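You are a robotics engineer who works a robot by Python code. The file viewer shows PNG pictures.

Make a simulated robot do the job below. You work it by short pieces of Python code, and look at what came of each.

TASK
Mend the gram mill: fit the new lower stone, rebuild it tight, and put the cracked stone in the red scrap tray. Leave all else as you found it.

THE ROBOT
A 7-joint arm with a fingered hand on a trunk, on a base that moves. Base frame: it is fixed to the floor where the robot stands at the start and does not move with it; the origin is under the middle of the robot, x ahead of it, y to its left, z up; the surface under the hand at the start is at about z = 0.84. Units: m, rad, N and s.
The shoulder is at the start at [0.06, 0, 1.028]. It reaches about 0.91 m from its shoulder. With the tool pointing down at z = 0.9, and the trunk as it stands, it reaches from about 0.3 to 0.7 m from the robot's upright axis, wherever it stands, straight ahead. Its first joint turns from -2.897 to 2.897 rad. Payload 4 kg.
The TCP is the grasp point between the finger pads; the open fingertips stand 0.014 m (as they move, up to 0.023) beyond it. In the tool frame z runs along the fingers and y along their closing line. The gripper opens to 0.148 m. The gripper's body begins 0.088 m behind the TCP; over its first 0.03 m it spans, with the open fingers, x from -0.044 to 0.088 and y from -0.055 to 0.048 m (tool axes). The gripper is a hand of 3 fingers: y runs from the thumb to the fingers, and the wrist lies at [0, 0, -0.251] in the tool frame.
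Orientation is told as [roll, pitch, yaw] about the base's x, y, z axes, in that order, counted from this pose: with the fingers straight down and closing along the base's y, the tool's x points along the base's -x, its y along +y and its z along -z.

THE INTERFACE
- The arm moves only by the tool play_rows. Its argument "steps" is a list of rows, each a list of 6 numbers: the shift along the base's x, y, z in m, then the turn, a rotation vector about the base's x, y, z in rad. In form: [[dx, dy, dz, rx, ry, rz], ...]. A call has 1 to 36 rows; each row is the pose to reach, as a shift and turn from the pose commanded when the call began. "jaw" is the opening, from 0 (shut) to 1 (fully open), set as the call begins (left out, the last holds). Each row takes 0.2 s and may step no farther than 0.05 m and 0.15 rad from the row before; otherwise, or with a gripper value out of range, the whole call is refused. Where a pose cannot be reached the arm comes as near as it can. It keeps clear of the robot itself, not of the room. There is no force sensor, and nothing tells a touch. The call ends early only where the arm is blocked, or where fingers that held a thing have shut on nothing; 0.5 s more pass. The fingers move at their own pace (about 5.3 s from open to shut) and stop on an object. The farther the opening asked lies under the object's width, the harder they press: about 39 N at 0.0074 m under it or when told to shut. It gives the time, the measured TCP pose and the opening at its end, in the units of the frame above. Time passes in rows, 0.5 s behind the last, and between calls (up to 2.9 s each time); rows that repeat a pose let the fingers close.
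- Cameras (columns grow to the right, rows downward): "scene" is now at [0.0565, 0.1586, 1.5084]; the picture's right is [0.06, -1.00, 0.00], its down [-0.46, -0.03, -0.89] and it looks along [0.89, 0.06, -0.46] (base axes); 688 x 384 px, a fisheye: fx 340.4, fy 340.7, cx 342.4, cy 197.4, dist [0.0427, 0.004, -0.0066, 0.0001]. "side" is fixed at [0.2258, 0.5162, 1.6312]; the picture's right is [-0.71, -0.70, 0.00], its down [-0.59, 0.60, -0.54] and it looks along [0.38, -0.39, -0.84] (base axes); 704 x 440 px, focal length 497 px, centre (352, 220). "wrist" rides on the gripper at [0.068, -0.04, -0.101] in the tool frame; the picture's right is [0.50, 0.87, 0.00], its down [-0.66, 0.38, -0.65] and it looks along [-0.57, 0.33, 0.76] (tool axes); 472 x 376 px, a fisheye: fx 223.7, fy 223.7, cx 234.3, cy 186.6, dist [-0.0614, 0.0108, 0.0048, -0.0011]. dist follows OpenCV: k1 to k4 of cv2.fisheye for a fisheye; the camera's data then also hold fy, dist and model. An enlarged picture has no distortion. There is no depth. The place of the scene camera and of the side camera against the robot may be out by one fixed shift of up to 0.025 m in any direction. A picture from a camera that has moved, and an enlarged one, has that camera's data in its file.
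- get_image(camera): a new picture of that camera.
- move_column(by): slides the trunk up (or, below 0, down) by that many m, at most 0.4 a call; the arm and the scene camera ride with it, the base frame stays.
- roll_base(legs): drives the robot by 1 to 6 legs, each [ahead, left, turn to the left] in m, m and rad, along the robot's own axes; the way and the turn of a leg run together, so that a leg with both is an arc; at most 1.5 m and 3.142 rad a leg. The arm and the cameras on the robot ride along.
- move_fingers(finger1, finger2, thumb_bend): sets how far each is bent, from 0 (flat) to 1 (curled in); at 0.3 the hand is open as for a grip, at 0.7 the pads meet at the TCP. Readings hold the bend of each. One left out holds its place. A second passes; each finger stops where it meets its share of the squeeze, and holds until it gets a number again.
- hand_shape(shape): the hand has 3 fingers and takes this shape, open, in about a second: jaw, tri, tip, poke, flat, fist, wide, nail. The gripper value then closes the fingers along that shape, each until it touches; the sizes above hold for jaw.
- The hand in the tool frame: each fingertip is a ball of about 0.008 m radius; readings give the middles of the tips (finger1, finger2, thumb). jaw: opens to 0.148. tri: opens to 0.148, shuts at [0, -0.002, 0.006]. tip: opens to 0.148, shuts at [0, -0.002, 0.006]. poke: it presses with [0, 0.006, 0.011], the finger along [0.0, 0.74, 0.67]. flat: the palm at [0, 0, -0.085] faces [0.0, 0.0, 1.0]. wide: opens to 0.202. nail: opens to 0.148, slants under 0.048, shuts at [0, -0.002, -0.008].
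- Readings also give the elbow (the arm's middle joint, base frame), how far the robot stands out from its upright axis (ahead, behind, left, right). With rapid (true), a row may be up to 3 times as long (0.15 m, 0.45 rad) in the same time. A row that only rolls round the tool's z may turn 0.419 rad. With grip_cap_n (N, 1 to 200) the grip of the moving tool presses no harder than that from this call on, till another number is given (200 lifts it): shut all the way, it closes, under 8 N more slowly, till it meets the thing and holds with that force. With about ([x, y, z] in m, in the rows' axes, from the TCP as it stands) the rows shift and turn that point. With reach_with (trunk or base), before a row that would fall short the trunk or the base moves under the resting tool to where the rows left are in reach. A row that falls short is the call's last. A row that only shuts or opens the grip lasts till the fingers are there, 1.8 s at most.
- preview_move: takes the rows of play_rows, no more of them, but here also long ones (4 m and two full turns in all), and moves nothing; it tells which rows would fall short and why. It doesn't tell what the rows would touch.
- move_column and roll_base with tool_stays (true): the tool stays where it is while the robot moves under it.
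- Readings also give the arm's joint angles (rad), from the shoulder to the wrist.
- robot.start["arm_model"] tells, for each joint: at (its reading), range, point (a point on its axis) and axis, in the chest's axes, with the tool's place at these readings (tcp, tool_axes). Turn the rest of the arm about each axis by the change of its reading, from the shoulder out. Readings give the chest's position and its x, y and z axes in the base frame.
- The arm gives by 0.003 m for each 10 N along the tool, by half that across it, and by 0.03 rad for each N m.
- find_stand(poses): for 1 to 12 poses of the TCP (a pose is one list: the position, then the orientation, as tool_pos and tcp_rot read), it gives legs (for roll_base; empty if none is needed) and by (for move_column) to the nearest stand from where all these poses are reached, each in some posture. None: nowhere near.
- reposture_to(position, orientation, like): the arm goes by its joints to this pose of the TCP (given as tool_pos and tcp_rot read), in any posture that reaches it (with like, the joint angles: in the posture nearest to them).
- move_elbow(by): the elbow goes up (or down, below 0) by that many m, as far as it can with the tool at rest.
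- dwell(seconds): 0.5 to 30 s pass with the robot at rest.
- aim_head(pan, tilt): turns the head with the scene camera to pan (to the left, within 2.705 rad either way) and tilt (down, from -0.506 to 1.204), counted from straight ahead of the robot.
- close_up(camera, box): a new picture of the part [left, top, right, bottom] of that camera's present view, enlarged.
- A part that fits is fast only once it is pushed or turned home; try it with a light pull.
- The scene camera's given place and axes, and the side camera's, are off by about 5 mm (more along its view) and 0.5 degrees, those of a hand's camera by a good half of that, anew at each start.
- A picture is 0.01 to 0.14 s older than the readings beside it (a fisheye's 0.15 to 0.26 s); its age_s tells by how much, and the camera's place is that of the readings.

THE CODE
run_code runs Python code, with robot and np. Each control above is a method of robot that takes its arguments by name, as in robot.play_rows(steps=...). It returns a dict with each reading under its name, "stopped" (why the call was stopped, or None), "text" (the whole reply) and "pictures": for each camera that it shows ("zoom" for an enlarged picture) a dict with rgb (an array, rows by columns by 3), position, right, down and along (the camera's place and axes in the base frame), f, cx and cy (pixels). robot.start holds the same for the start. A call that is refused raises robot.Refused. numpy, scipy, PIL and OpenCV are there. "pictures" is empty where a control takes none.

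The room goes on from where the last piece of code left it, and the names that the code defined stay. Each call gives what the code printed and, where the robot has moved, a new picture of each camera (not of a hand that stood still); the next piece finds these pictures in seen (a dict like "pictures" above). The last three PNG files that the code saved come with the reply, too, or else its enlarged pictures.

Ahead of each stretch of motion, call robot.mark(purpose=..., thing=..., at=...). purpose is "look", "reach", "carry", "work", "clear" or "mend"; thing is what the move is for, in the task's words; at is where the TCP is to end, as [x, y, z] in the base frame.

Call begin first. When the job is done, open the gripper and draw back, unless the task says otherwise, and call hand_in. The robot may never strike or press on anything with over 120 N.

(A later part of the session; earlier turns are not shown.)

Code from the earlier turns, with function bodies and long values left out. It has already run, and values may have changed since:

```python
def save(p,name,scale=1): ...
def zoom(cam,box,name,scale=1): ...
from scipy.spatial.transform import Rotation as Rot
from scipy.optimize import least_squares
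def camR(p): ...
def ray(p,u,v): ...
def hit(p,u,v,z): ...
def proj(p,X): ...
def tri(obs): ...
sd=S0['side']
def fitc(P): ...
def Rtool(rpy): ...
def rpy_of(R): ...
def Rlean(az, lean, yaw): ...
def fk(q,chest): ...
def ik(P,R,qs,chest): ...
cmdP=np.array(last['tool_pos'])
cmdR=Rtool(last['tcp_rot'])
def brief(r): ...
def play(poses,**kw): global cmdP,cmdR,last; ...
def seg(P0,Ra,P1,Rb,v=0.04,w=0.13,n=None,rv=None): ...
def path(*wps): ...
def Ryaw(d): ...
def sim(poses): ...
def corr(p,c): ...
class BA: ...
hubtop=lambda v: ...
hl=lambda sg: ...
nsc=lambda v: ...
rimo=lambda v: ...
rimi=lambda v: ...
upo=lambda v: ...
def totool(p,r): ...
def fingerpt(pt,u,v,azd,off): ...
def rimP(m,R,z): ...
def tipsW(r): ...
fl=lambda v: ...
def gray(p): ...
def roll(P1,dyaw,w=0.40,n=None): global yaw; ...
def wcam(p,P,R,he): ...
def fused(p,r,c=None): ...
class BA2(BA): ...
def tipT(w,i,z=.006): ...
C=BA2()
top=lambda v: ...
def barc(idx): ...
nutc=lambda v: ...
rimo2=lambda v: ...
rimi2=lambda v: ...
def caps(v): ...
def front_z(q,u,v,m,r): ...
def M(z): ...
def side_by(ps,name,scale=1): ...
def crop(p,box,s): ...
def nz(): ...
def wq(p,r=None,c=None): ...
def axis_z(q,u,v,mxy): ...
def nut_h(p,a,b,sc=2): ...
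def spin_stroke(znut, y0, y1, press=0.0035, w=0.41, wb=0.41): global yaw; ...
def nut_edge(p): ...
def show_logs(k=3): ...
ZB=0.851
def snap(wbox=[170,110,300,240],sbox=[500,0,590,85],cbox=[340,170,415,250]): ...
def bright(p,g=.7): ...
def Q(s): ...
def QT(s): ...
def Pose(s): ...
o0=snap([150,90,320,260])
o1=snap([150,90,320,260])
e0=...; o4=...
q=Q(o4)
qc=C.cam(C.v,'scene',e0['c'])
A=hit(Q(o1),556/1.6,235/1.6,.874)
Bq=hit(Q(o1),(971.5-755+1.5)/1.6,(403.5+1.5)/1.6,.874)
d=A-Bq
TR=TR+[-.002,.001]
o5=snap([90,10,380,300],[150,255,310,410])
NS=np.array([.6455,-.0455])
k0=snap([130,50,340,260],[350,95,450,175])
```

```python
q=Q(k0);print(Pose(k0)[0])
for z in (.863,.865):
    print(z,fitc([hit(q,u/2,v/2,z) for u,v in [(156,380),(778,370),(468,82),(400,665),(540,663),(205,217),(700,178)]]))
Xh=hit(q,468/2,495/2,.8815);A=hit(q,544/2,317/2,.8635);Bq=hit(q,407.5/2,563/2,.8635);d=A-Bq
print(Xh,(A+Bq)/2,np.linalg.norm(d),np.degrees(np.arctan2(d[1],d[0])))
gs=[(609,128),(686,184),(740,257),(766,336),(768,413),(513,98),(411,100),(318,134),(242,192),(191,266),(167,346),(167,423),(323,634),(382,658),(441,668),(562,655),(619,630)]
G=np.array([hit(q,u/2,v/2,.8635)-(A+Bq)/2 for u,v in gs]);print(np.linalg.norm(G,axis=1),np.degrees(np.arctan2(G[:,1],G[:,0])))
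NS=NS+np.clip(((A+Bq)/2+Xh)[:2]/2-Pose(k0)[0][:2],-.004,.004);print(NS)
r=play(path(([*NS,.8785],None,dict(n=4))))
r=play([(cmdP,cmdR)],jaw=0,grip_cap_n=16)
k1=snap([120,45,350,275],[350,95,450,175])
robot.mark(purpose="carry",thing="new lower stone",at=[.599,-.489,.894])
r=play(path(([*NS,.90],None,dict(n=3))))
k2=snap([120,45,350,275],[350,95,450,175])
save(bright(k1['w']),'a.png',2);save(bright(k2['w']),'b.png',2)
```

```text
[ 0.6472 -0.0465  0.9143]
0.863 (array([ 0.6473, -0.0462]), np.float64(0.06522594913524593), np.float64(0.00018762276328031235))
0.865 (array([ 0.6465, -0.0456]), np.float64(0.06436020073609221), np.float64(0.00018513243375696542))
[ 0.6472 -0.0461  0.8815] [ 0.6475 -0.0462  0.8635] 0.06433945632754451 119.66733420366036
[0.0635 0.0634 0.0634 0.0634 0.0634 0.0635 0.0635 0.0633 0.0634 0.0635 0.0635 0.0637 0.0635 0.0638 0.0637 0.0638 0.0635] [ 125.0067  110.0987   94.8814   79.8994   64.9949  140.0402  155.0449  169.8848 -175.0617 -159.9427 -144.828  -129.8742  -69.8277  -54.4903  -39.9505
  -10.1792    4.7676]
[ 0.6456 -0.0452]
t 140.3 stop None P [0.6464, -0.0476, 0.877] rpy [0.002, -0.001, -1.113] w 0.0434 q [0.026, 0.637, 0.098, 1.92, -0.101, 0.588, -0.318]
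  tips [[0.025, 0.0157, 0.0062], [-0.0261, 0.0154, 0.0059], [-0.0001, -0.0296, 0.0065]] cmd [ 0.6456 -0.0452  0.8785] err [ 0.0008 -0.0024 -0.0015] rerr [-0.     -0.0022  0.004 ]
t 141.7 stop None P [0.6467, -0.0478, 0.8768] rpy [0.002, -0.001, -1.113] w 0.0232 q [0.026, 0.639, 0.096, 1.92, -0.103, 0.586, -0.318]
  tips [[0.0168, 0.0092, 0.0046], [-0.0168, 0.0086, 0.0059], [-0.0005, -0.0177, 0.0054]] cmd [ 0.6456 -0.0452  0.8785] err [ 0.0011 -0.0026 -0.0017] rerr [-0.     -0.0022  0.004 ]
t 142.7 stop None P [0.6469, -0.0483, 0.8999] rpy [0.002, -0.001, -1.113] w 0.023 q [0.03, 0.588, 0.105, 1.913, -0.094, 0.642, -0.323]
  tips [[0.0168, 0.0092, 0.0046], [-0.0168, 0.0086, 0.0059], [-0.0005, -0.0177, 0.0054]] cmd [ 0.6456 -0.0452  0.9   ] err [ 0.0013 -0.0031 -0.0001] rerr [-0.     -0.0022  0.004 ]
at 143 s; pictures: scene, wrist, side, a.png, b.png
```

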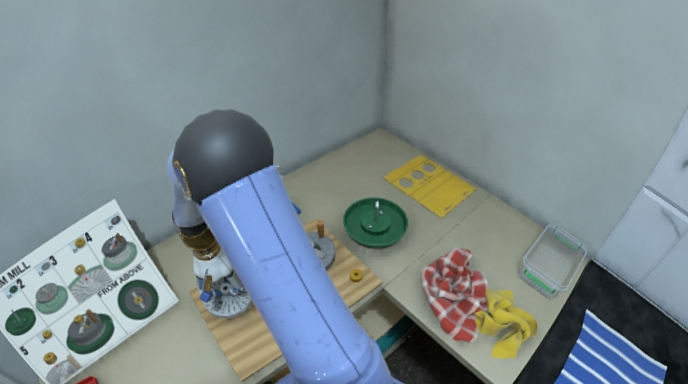

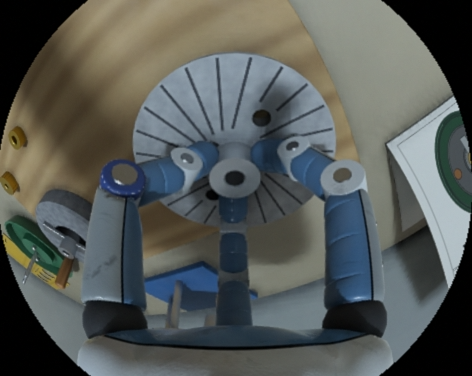

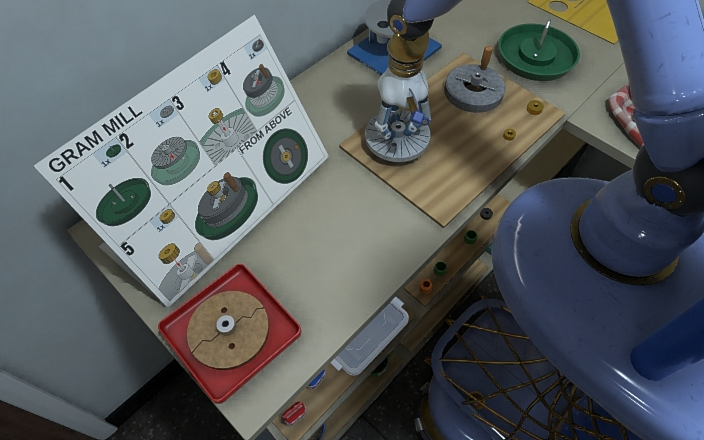

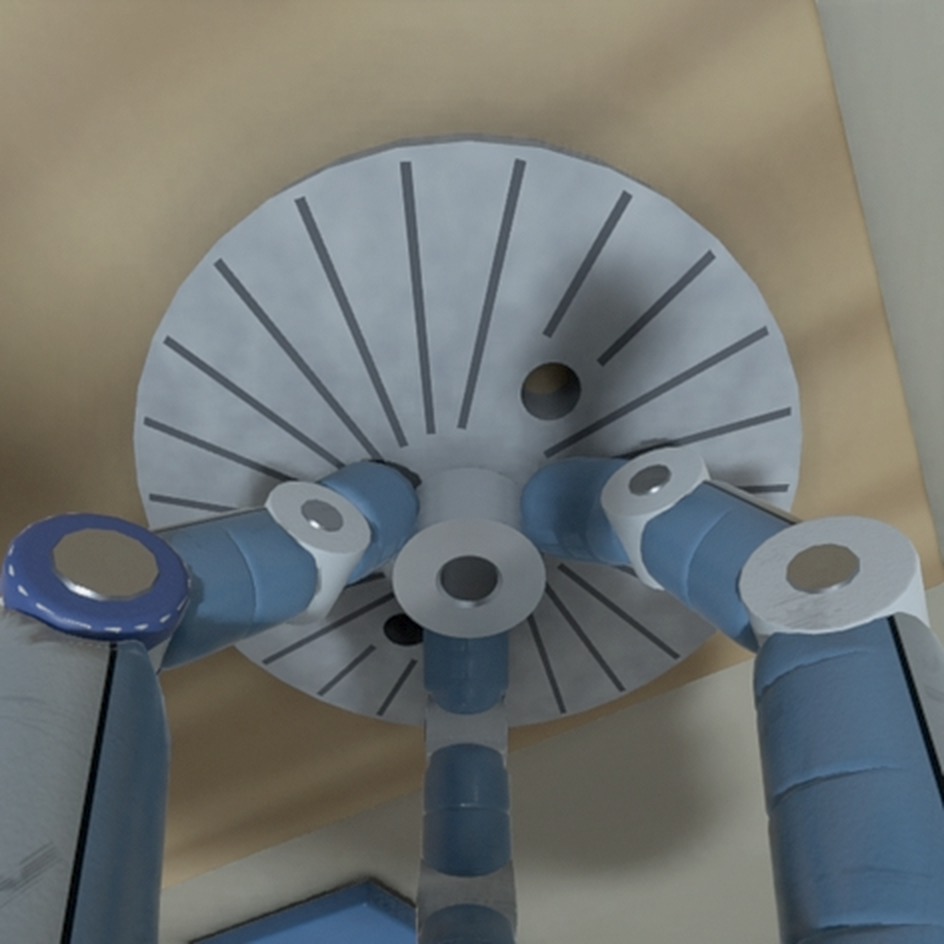

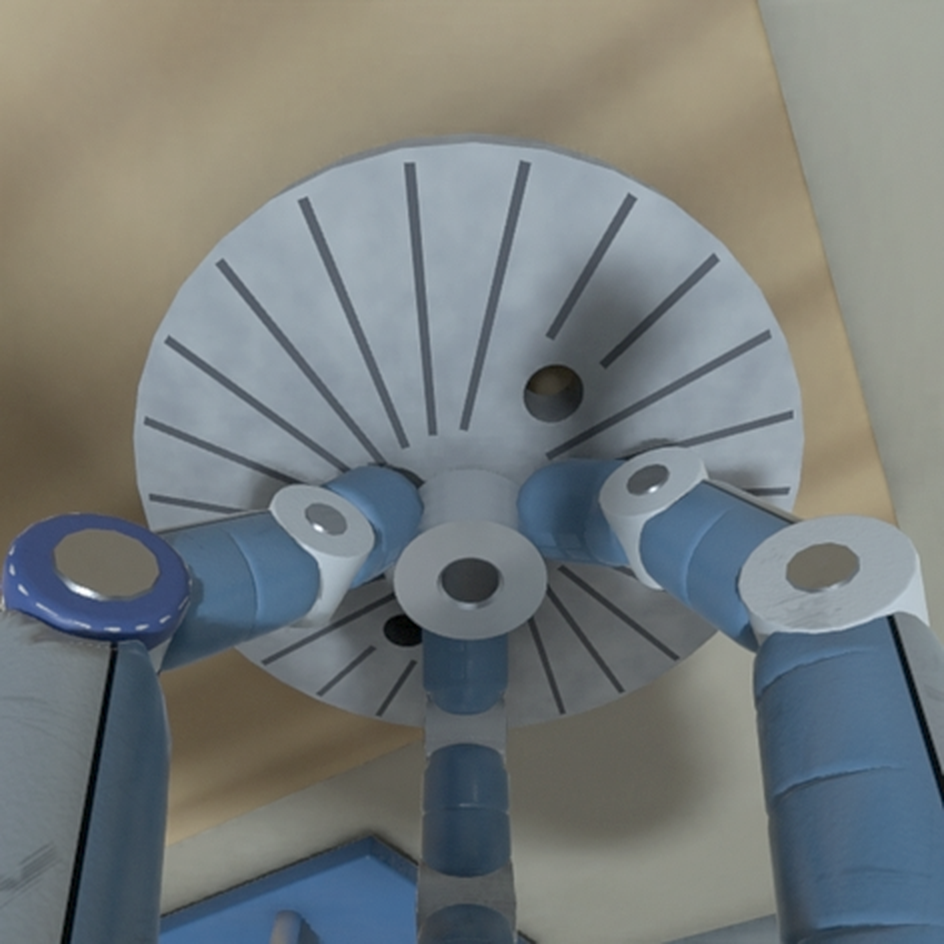

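```python
mc=np.array([0.5988,-0.4890])
r=play(path(([.644,-.07,.955],Ryaw(-65),dict(n=2)),([.635,-.16,.992],Ryaw(-67),dict(n=3)),([.602,-.465,.992],Ryaw(-74.5),dict(n=8)),(M(.987),Ryaw(-75),dict(n=2)),(M(.9745),None,dict(n=2))));yaw=-75.
k3=snap([110,5,360,255])
save(bright(k3['w']),'a.png',2);save(k3['s'],'b.png');save(k3['c'],'c.png')
```

```text
t 146.6 stop None P [0.599, -0.4897, 0.973] rpy [0.001, 0.0, -1.305] w 0.023 q [0.801, 0.799, -0.035, 1.237, 0.028, 1.105, -1.101]
  tips [[0.0168, 0.0102, 0.0044], [-0.0155, 0.0096, 0.0057], [-0.0005, -0.0177, 0.0054]] cmd [ 0.5988 -0.489   0.9745] err [ 0.0002 -0.0007 -0.0015] rerr [ 0.0003 -0.001   0.004 ]
at 147 s; pictures: scene, wrist, side, a.png, b.png, c.png
```

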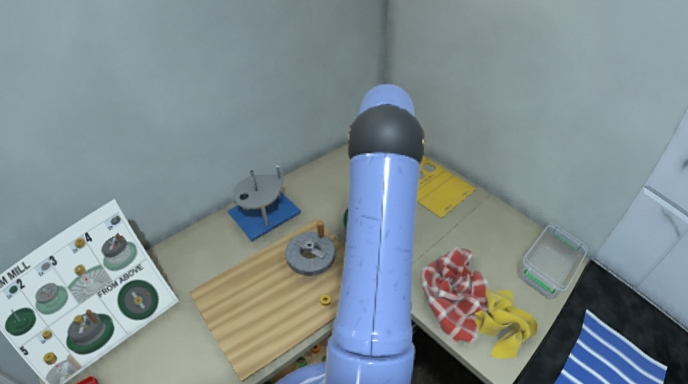

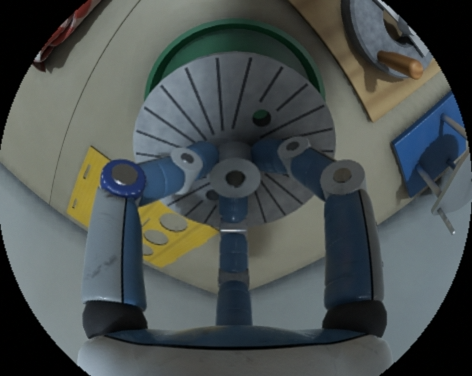

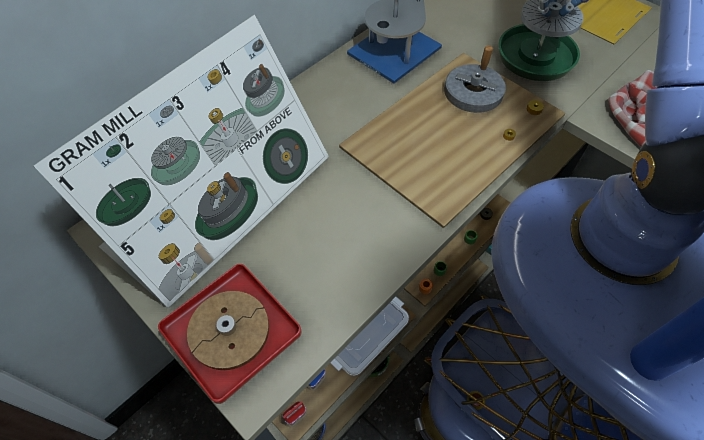

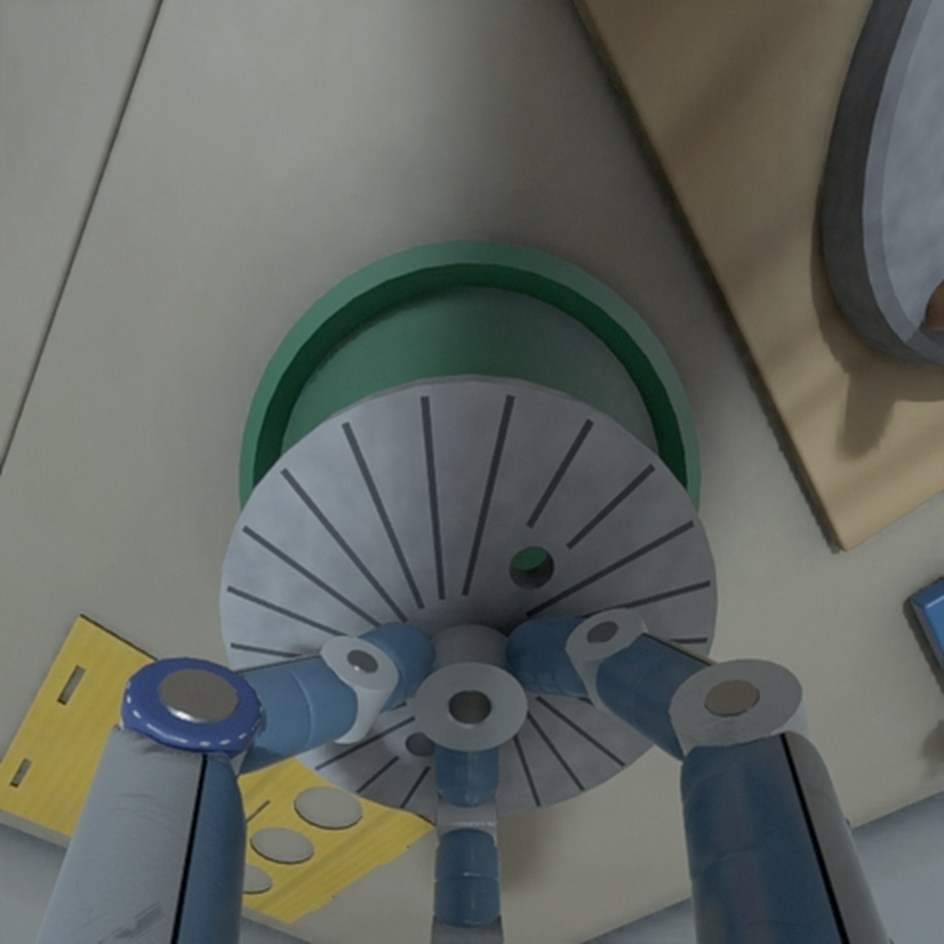

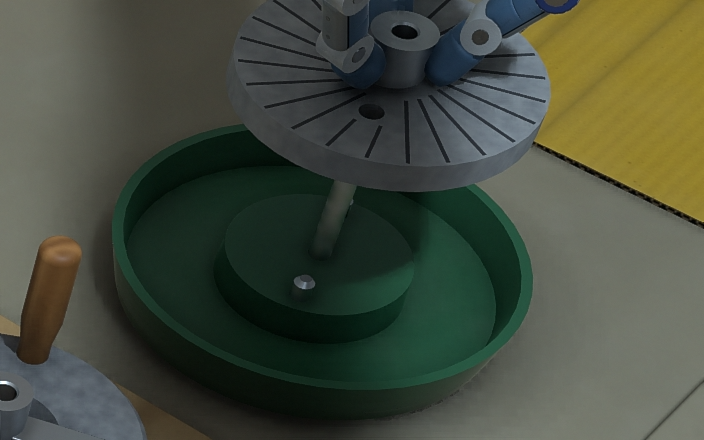

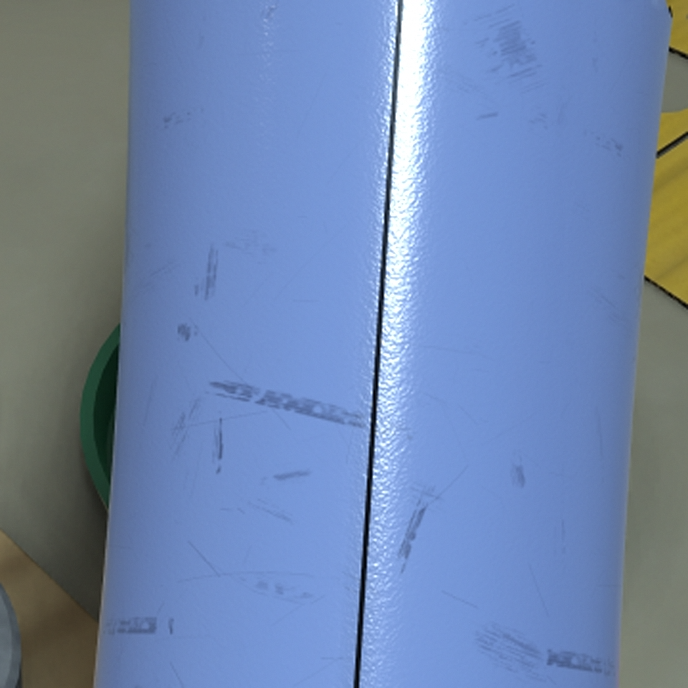

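```python
def stone_pose(q,gr,hub,hole,x0,sc=2):
    # gr: dict groove angle (deg from the hole direction) -> pixel
    Xs=[[.0635*np.cos(np.radians(a)),.0635*np.sin(np.radians(a)),0] for a in gr]+[[0,0,.018],[.0321,0,0]]
    uv=np.array(list(gr.values())+[hub,hole],float)/sc
    def f(x):
        R=Rot.from_rotvec([x[3],x[4],0]).as_matrix()@Rot.from_euler('z',x[5]).as_matrix()
        return (proj(q,x[:3]+np.array(Xs)@R.T)-uv).ravel()
    s=least_squares(f,x0);return s.x,np.degrees(s.x[5]),np.sqrt((s.fun**2).mean())
q=Q(k3)
gr={5:(590,421),-10:(653,466),-25:(693,523),-40:(710,583),20:(512,396),35:(425,396),50:(346,424),65:(283,470),80:(244,528),95:(228,589),110:(231,646),170:(358,792),185:(403,807),230:(540,805),245:(585,790)}
print(stone_pose(q,gr,(470,708),(532,568),[.6,-.49,.96,0,0,1.9]),Pose(k3)[0])
gr1={5:(628,192),-10:(713,253),-25:(767,329),-40:(791,411),20:(521,160),35:(405,162),50:(300,198),65:(217,261),80:(165,340),95:(144,421),110:(149,497),170:(320,694),185:(380,715),230:(563,712),245:(623,690)}
print('on board',stone_pose(Q(k1),gr1,(469,581),(551,391),[.64,-.04,.86,0,0,2.1]),Pose(k1)[0])
def fit_r(P,r):
    P=np.array(P)[:,:2];s=least_squares(lambda c:np.linalg.norm(P-c,axis=1)-r,[.6,-.49]);return s.x,np.abs(s.fun).max()
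Po=[hit(q,u/2,v/2,.8672) for u,v in [(239,480),(700,480),(470,240),(300,322),(640,322)]];Pi=[hit(q,u/2,v/2,.8672) for u,v in [(253,475),(686,475),(470,263)]]
print(fitc(Po),fit_r(Po,.0928),fit_r(Pi,.0875))
```

```text
(array([ 0.5996, -0.4888,  0.9597, -0.0007,  0.0089,  1.8965]), np.float64(108.66078407712803), np.float64(0.3077893205822284)) [ 0.5991 -0.4894  0.9738]
on board (array([ 0.6464, -0.0461,  0.8631, -0.0027,  0.0037,  2.093 ]), np.float64(119.92267313353602), np.float64(0.23926324000912888)) [ 0.6464 -0.0465  0.8774]
(array([ 0.6016, -0.4902]), np.float64(0.09293050579981944), np.float64(0.0004904023725071649)) (array([ 0.6015, -0.4901]), np.float64(0.00045465984030539086)) (array([ 0.6009, -0.4895]), np.float64(0.00014285610163430884))
at 147 s; pictures: none, as the robot has not moved
```

```python
mc=np.array([0.5998,-0.4896])
r=play(path((M(.971),Ryaw(-75.4),dict(n=2)),(M(.957),None,dict(n=4))));yaw=-75.4
if r['stopped'] is None and r['tool_pos'][2]<.960:
    r=play(path((M(.943),None,dict(n=3))))
    if r['stopped'] is None and r['tool_pos'][2]<.947:
        r=play(path((M(.903),None,dict(n=6))))
k4=snap([120,45,350,275])
save(bright(k4['w']),'a.png',2);save(k4['s'],'b.png')
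hz=zoom('wrist',[235,90,290,145],'c.png')
```

```text
t 148.0 stop None P [0.6006, -0.4897, 0.9547] rpy [0.0, -0.001, -1.315] w 0.023 q [0.798, 0.827, -0.035, 1.243, 0.03, 1.073, -1.093]
  tips [[0.0168, 0.0102, 0.0044], [-0.0155, 0.0096, 0.0057], [-0.0005, -0.0177, 0.0054]] cmd [ 0.5998 -0.4896  0.957 ] err [ 0.0008 -0.0001 -0.0023] rerr [-0.001  -0.0003  0.001 ]
t 149.0 stop None P [0.6002, -0.4878, 0.9418] rpy [0.0, -0.001, -1.315] w 0.023 q [0.796, 0.841, -0.035, 1.26, 0.03, 1.038, -1.091]
  tips [[0.0168, 0.0102, 0.0044], [-0.016, 0.0093, 0.0062], [-0.0005, -0.0177, 0.0054]] cmd [ 0.5998 -0.4896  0.943 ] err [ 0.0004  0.0018 -0.0012] rerr [-0.001  -0.0003  0.001 ]
t 150.6 stop None P [0.6008, -0.49, 0.9017] rpy [0.0, -0.001, -1.315] w 0.023 q [0.799, 0.906, -0.031, 1.271, 0.03, 0.965, -1.093]
  tips [[0.0168, 0.0102, 0.0044], [-0.0151, 0.009, 0.0054], [-0.0005, -0.0177, 0.0054]] cmd [ 0.5998 -0.4896  0.903 ] err [ 0.001  -0.0004 -0.0013] rerr [-0.001  -0.0003  0.001 ]
at 151 s; pictures: scene, wrist, side, a.png, b.png, c.png
```

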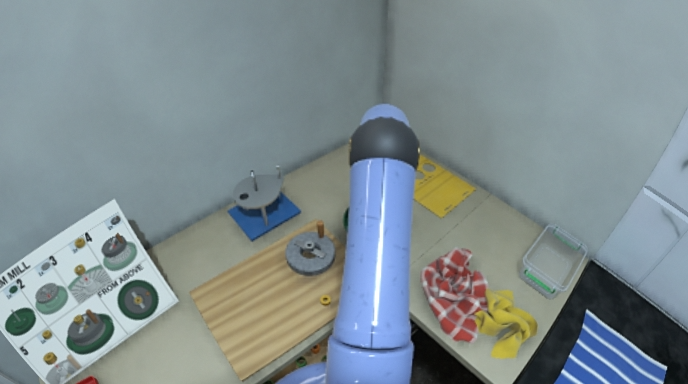

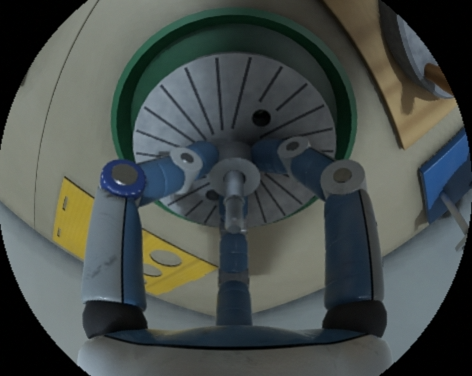

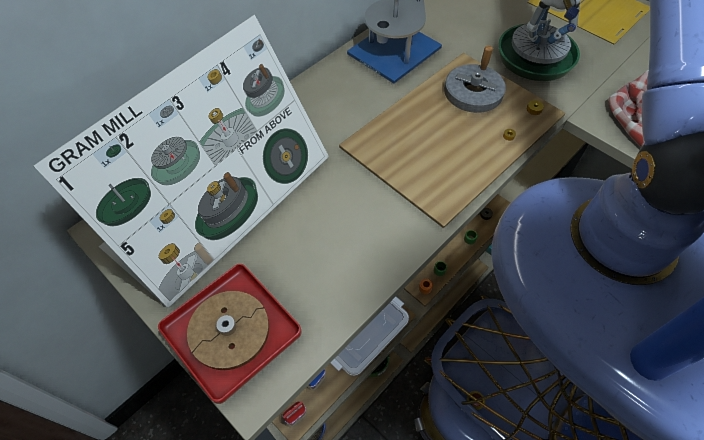

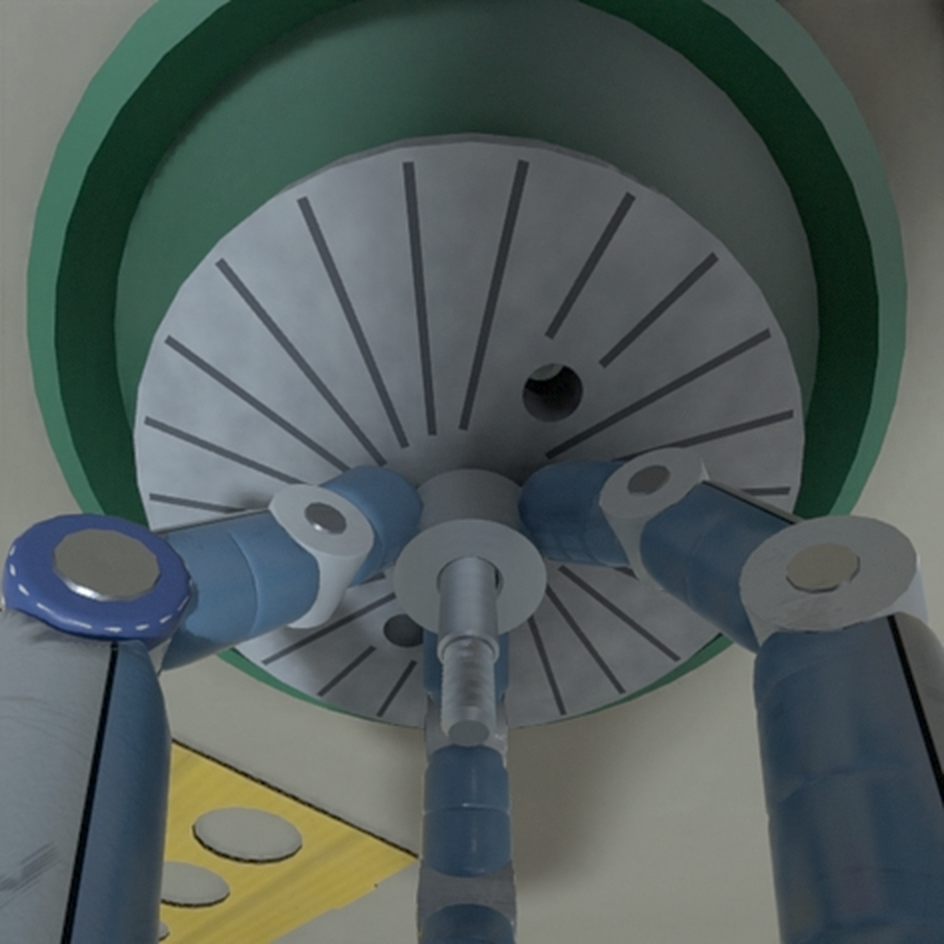

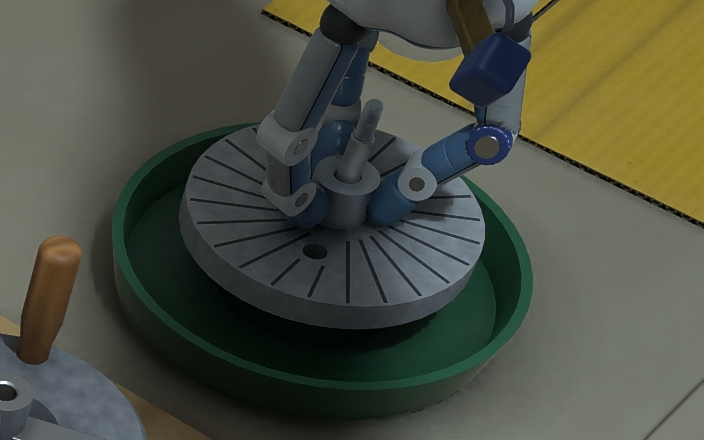

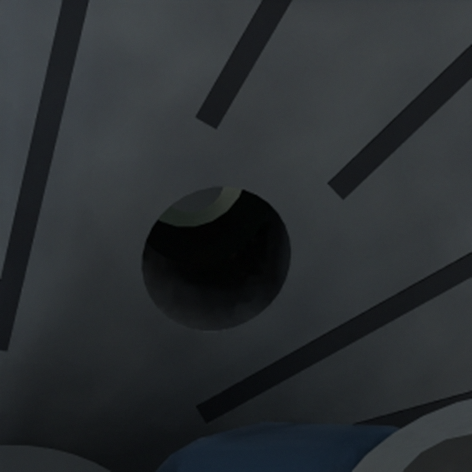

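```python
robot.mark(purpose="work",thing="new lower stone (press home)",at=[.6,-.489,.892])
r=play(path((M(.893),None,dict(n=4)),(M(.8855),None,dict(n=3))))
k5=snap([150,90,320,260])
side_by([bright(o1['w']),bright(k5['w'])],'a.png',1.6);side_by([o1['s'],k5['s']],'b.png')
hz=zoom('wrist',[235,90,290,145],'c.png')
```

```text
t 152.2 stop None P [0.6014, -0.4896, 0.8899] rpy [0.0, -0.003, -1.315] w 0.0234 q [0.799, 0.927, -0.031, 1.271, 0.03, 0.942, -1.093]
  tips [[0.0172, 0.0089, 0.0041], [-0.0151, 0.0088, 0.005], [-0.0005, -0.0177, 0.0054]] cmd [ 0.5998 -0.4896  0.8855] err [0.0016 0.     0.0044] rerr [-0.0029 -0.0008  0.001 ]
at 152 s; pictures: scene, wrist, side, a.png, b.png, c.png
```

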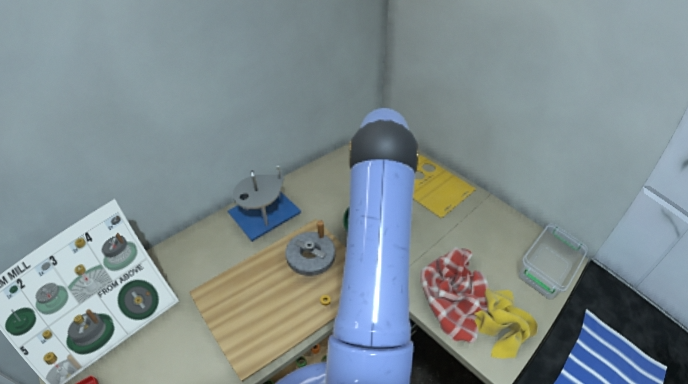

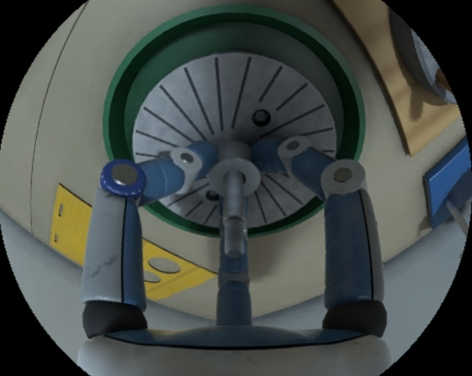

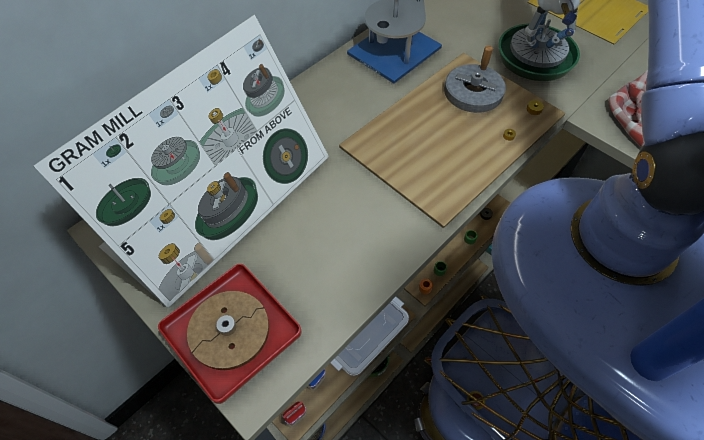

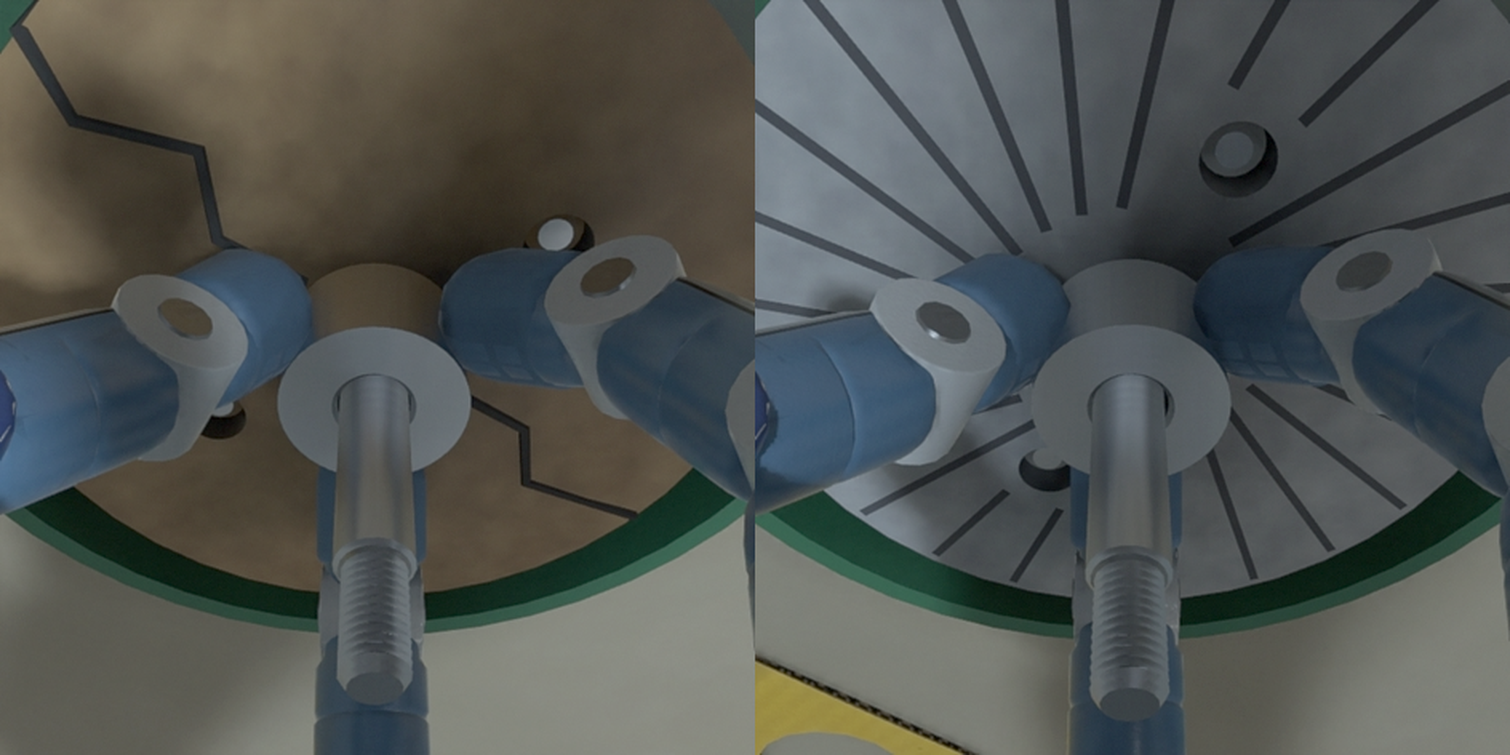

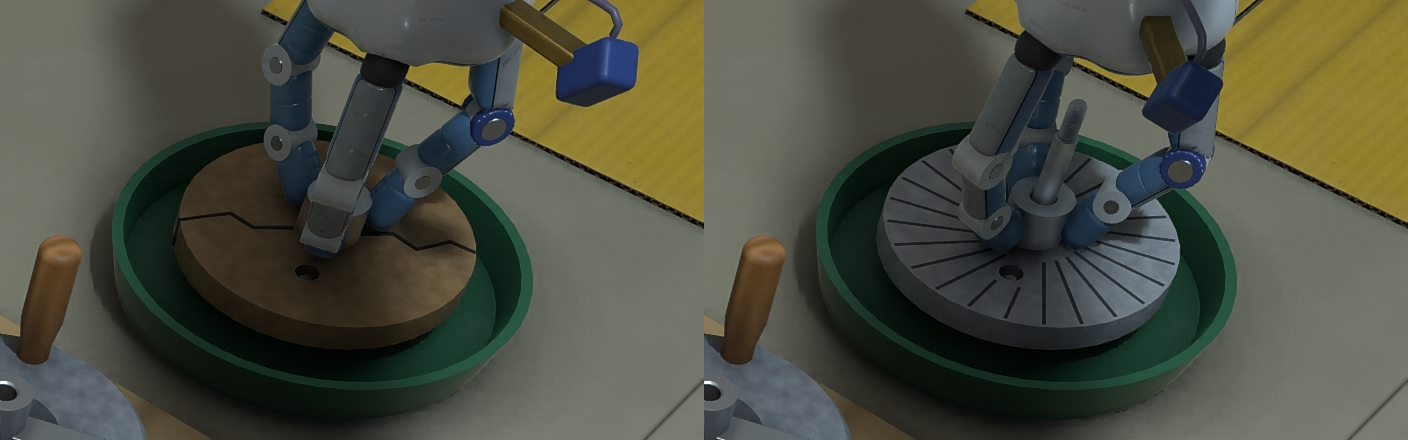

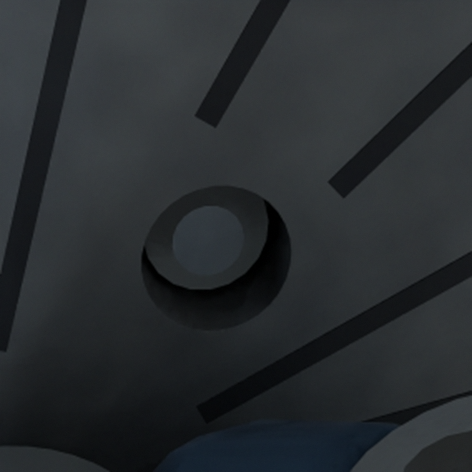

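```python
robot.mark(purpose="clear",thing="new lower stone",at=[.6,-.489,.97])
r=play(path((M(.8915),None,dict(n=1)))+[(M(.8915),cmdR)]*3,jaw=0.040/0.148)
k6=snap([150,90,320,260])
robot.mark(purpose="reach",thing="brass spacer",at=[.496,-.225,.865])
SP=np.array([.4958,-.2250])
r=play(path((M(.94),None,dict(n=3)),(M(.968),None,dict(n=1)),([.575,-.435,.972],None,dict(n=2)),([.51,-.265,.93],None,dict(n=5)),([*SP,.89],None,dict(n=3))))
sq0=snap([160,90,310,240],[470,70,560,150])
side_by([bright(k6['w']),bright(sq0['w'])],'a.png',1.6)
z1=zoom('side',[500,0,590,85],'b.png')
```

```text
t 153.4 stop None P [0.6012, -0.4895, 0.8925] rpy [0.0, -0.001, -1.315] w 0.0405 q [0.801, 0.923, -0.031, 1.271, 0.03, 0.948, -1.093]
  tips [[0.0247, 0.0146, 0.0049], [-0.0239, 0.0145, 0.006], [0.0001, -0.0285, 0.0063]] cmd [ 0.5998 -0.4896  0.8915] err [0.0014 0.0001 0.001 ] rerr [-0.001  -0.0003  0.001 ]
t 156.7 stop None P [0.497, -0.2247, 0.8883] rpy [0.0, -0.003, -1.315] w 0.0406 q [0.485, 0.407, -0.005, 2.332, 0.002, 0.401, -0.747]
  tips [[0.0238, 0.0143, 0.005], [-0.0239, 0.0145, 0.006], [0.0001, -0.0285, 0.0063]] cmd [ 0.4958 -0.225   0.89  ] err [ 0.0012  0.0003 -0.0017] rerr [-0.0029 -0.0008  0.001 ]
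at 157 s; pictures: scene, wrist, side, a.png, b.png
```

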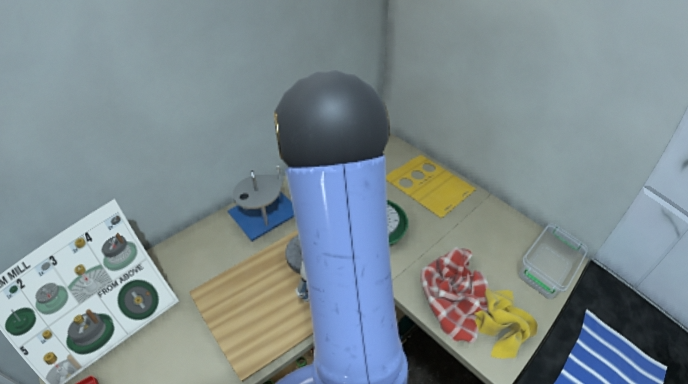

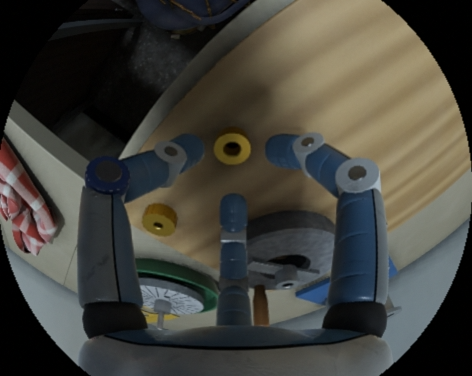

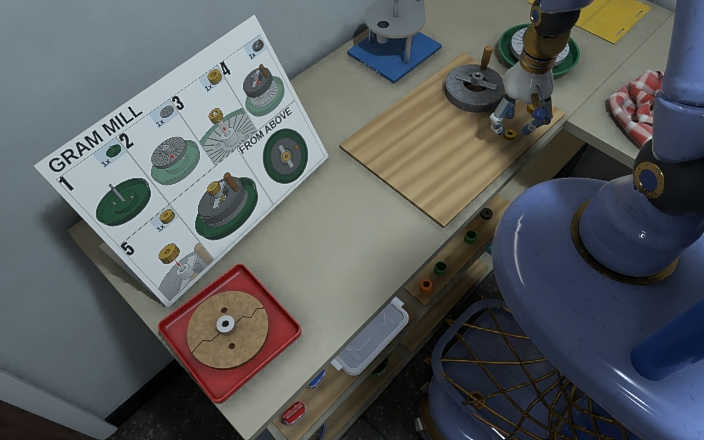

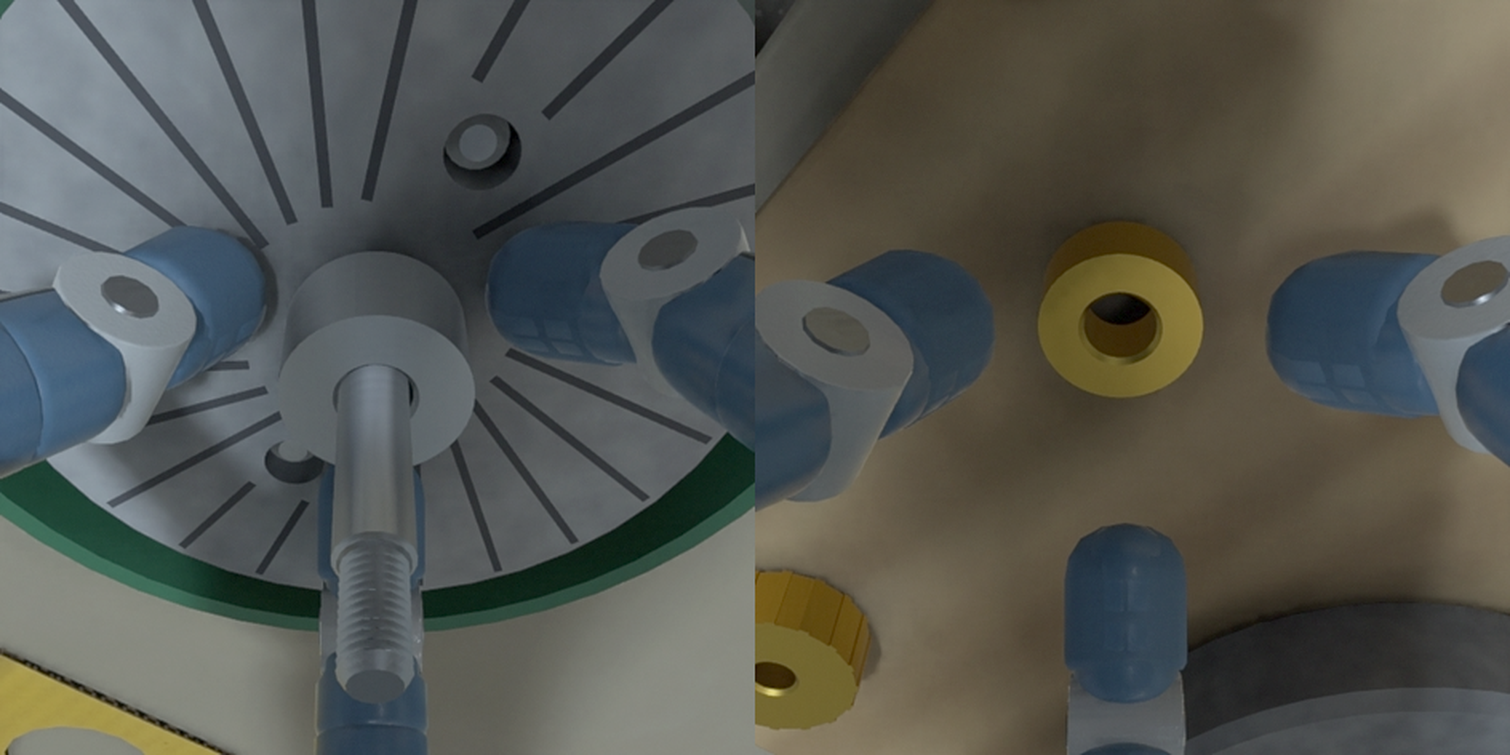

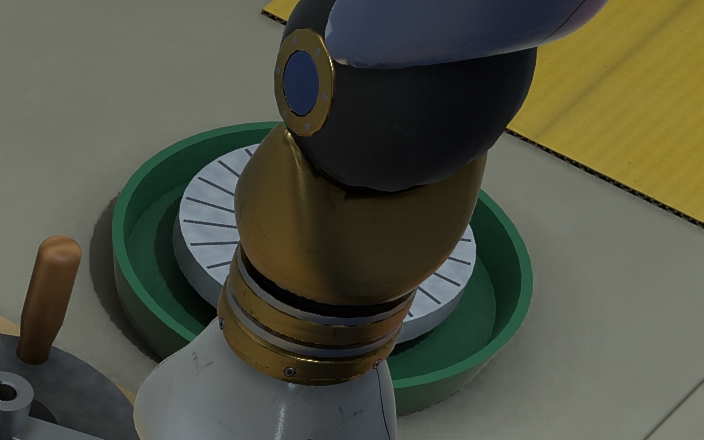

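```python
X=hit(Q(sq0),(1121-755)/1.6,328/1.6,ZB+.0105);print(X,Pose(sq0)[0])
SP=SP+np.clip(X[:2]-Pose(sq0)[0][:2],-.004,.004)
r=play(path(([*SP,.8652],None,dict(n=3))),jaw=.034/.148)
r=play([(cmdP,cmdR)],jaw=0,grip_cap_n=8)
sq1=snap()
robot.mark(purpose="carry",thing="brass spacer",at=[.6,-.489,.909])
r=play(path(([*SP,.885],None,dict(n=3))))
sq2=snap()
if r['stopped'] is None and r['gripper_width']>.018:
    r=play(path(([.51,-.265,.935],None,dict(n=2)),([.575,-.435,.974],None,dict(n=5)),(M(.972),None,dict(n=3)),(M(.961),None,dict(n=2))))
sq3=snap(sbox=[520,0,580,50])
side_by([bright(sq1['w']),bright(sq2['w'])],'c.png',1.6);save(bright(sq3['w']),'a.png',2);save(sq3['s'],'b.png')
```

```text
[ 0.4961 -0.2251  0.8615] [ 0.4971 -0.2247  0.8887]
t 157.6 stop None P [0.4967, -0.2258, 0.8652] rpy [0.0, -0.001, -1.313] w 0.0338 q [0.489, 0.48, -0.002, 2.334, 0.003, 0.328, -0.75]
  tips [[0.0212, 0.0124, 0.0043], [-0.0217, 0.0124, 0.0053], [-0.0002, -0.0249, 0.0062]] cmd [ 0.4949 -0.2253  0.8652] err [ 0.0018 -0.0005  0.    ] rerr [-0.001  -0.0003  0.003 ]
t 158.9 stop None P [0.4963, -0.2259, 0.8647] rpy [0.0, -0.001, -1.315] w 0.0232 q [0.489, 0.482, -0.002, 2.335, 0.003, 0.325, -0.75]
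  tips [[0.0151, 0.0094, 0.0052], [-0.0153, 0.0093, 0.0051], [0.0004, -0.017, 0.0048]] cmd [ 0.4949 -0.2253  0.8652] err [ 0.0014 -0.0006 -0.0005] rerr [-0.001  -0.0003  0.001 ]
t 159.9 stop None P [0.4958, -0.2248, 0.8856] rpy [0.0, -0.001, -1.315] w 0.0232 q [0.489, 0.415, -0.002, 2.335, 0.002, 0.389, -0.749]
  tips [[0.0151, 0.0094, 0.0052], [-0.0153, 0.0093, 0.0051], [0.0004, -0.017, 0.0048]] cmd [ 0.4949 -0.2253  0.885 ] err [0.0009 0.0005 0.0006] rerr [-0.001  -0.0003  0.001 ]
t 162.6 stop None P [0.599, -0.4897, 0.9602] rpy [0.0, 0.001, -1.315] w 0.0233 q [0.803, 0.819, -0.03, 1.243, 0.024, 1.082, -1.091]
  tips [[0.0151, 0.0094, 0.0052], [-0.0152, 0.0083, 0.0047], [0.0004, -0.017, 0.0048]] cmd [ 0.5998 -0.4896  0.961 ] err [-0.0008 -0.0001 -0.0008] rerr [0.001  0.0003 0.001 ]
at 163 s; pictures: scene, wrist, side, c.png, a.png, b.png
```

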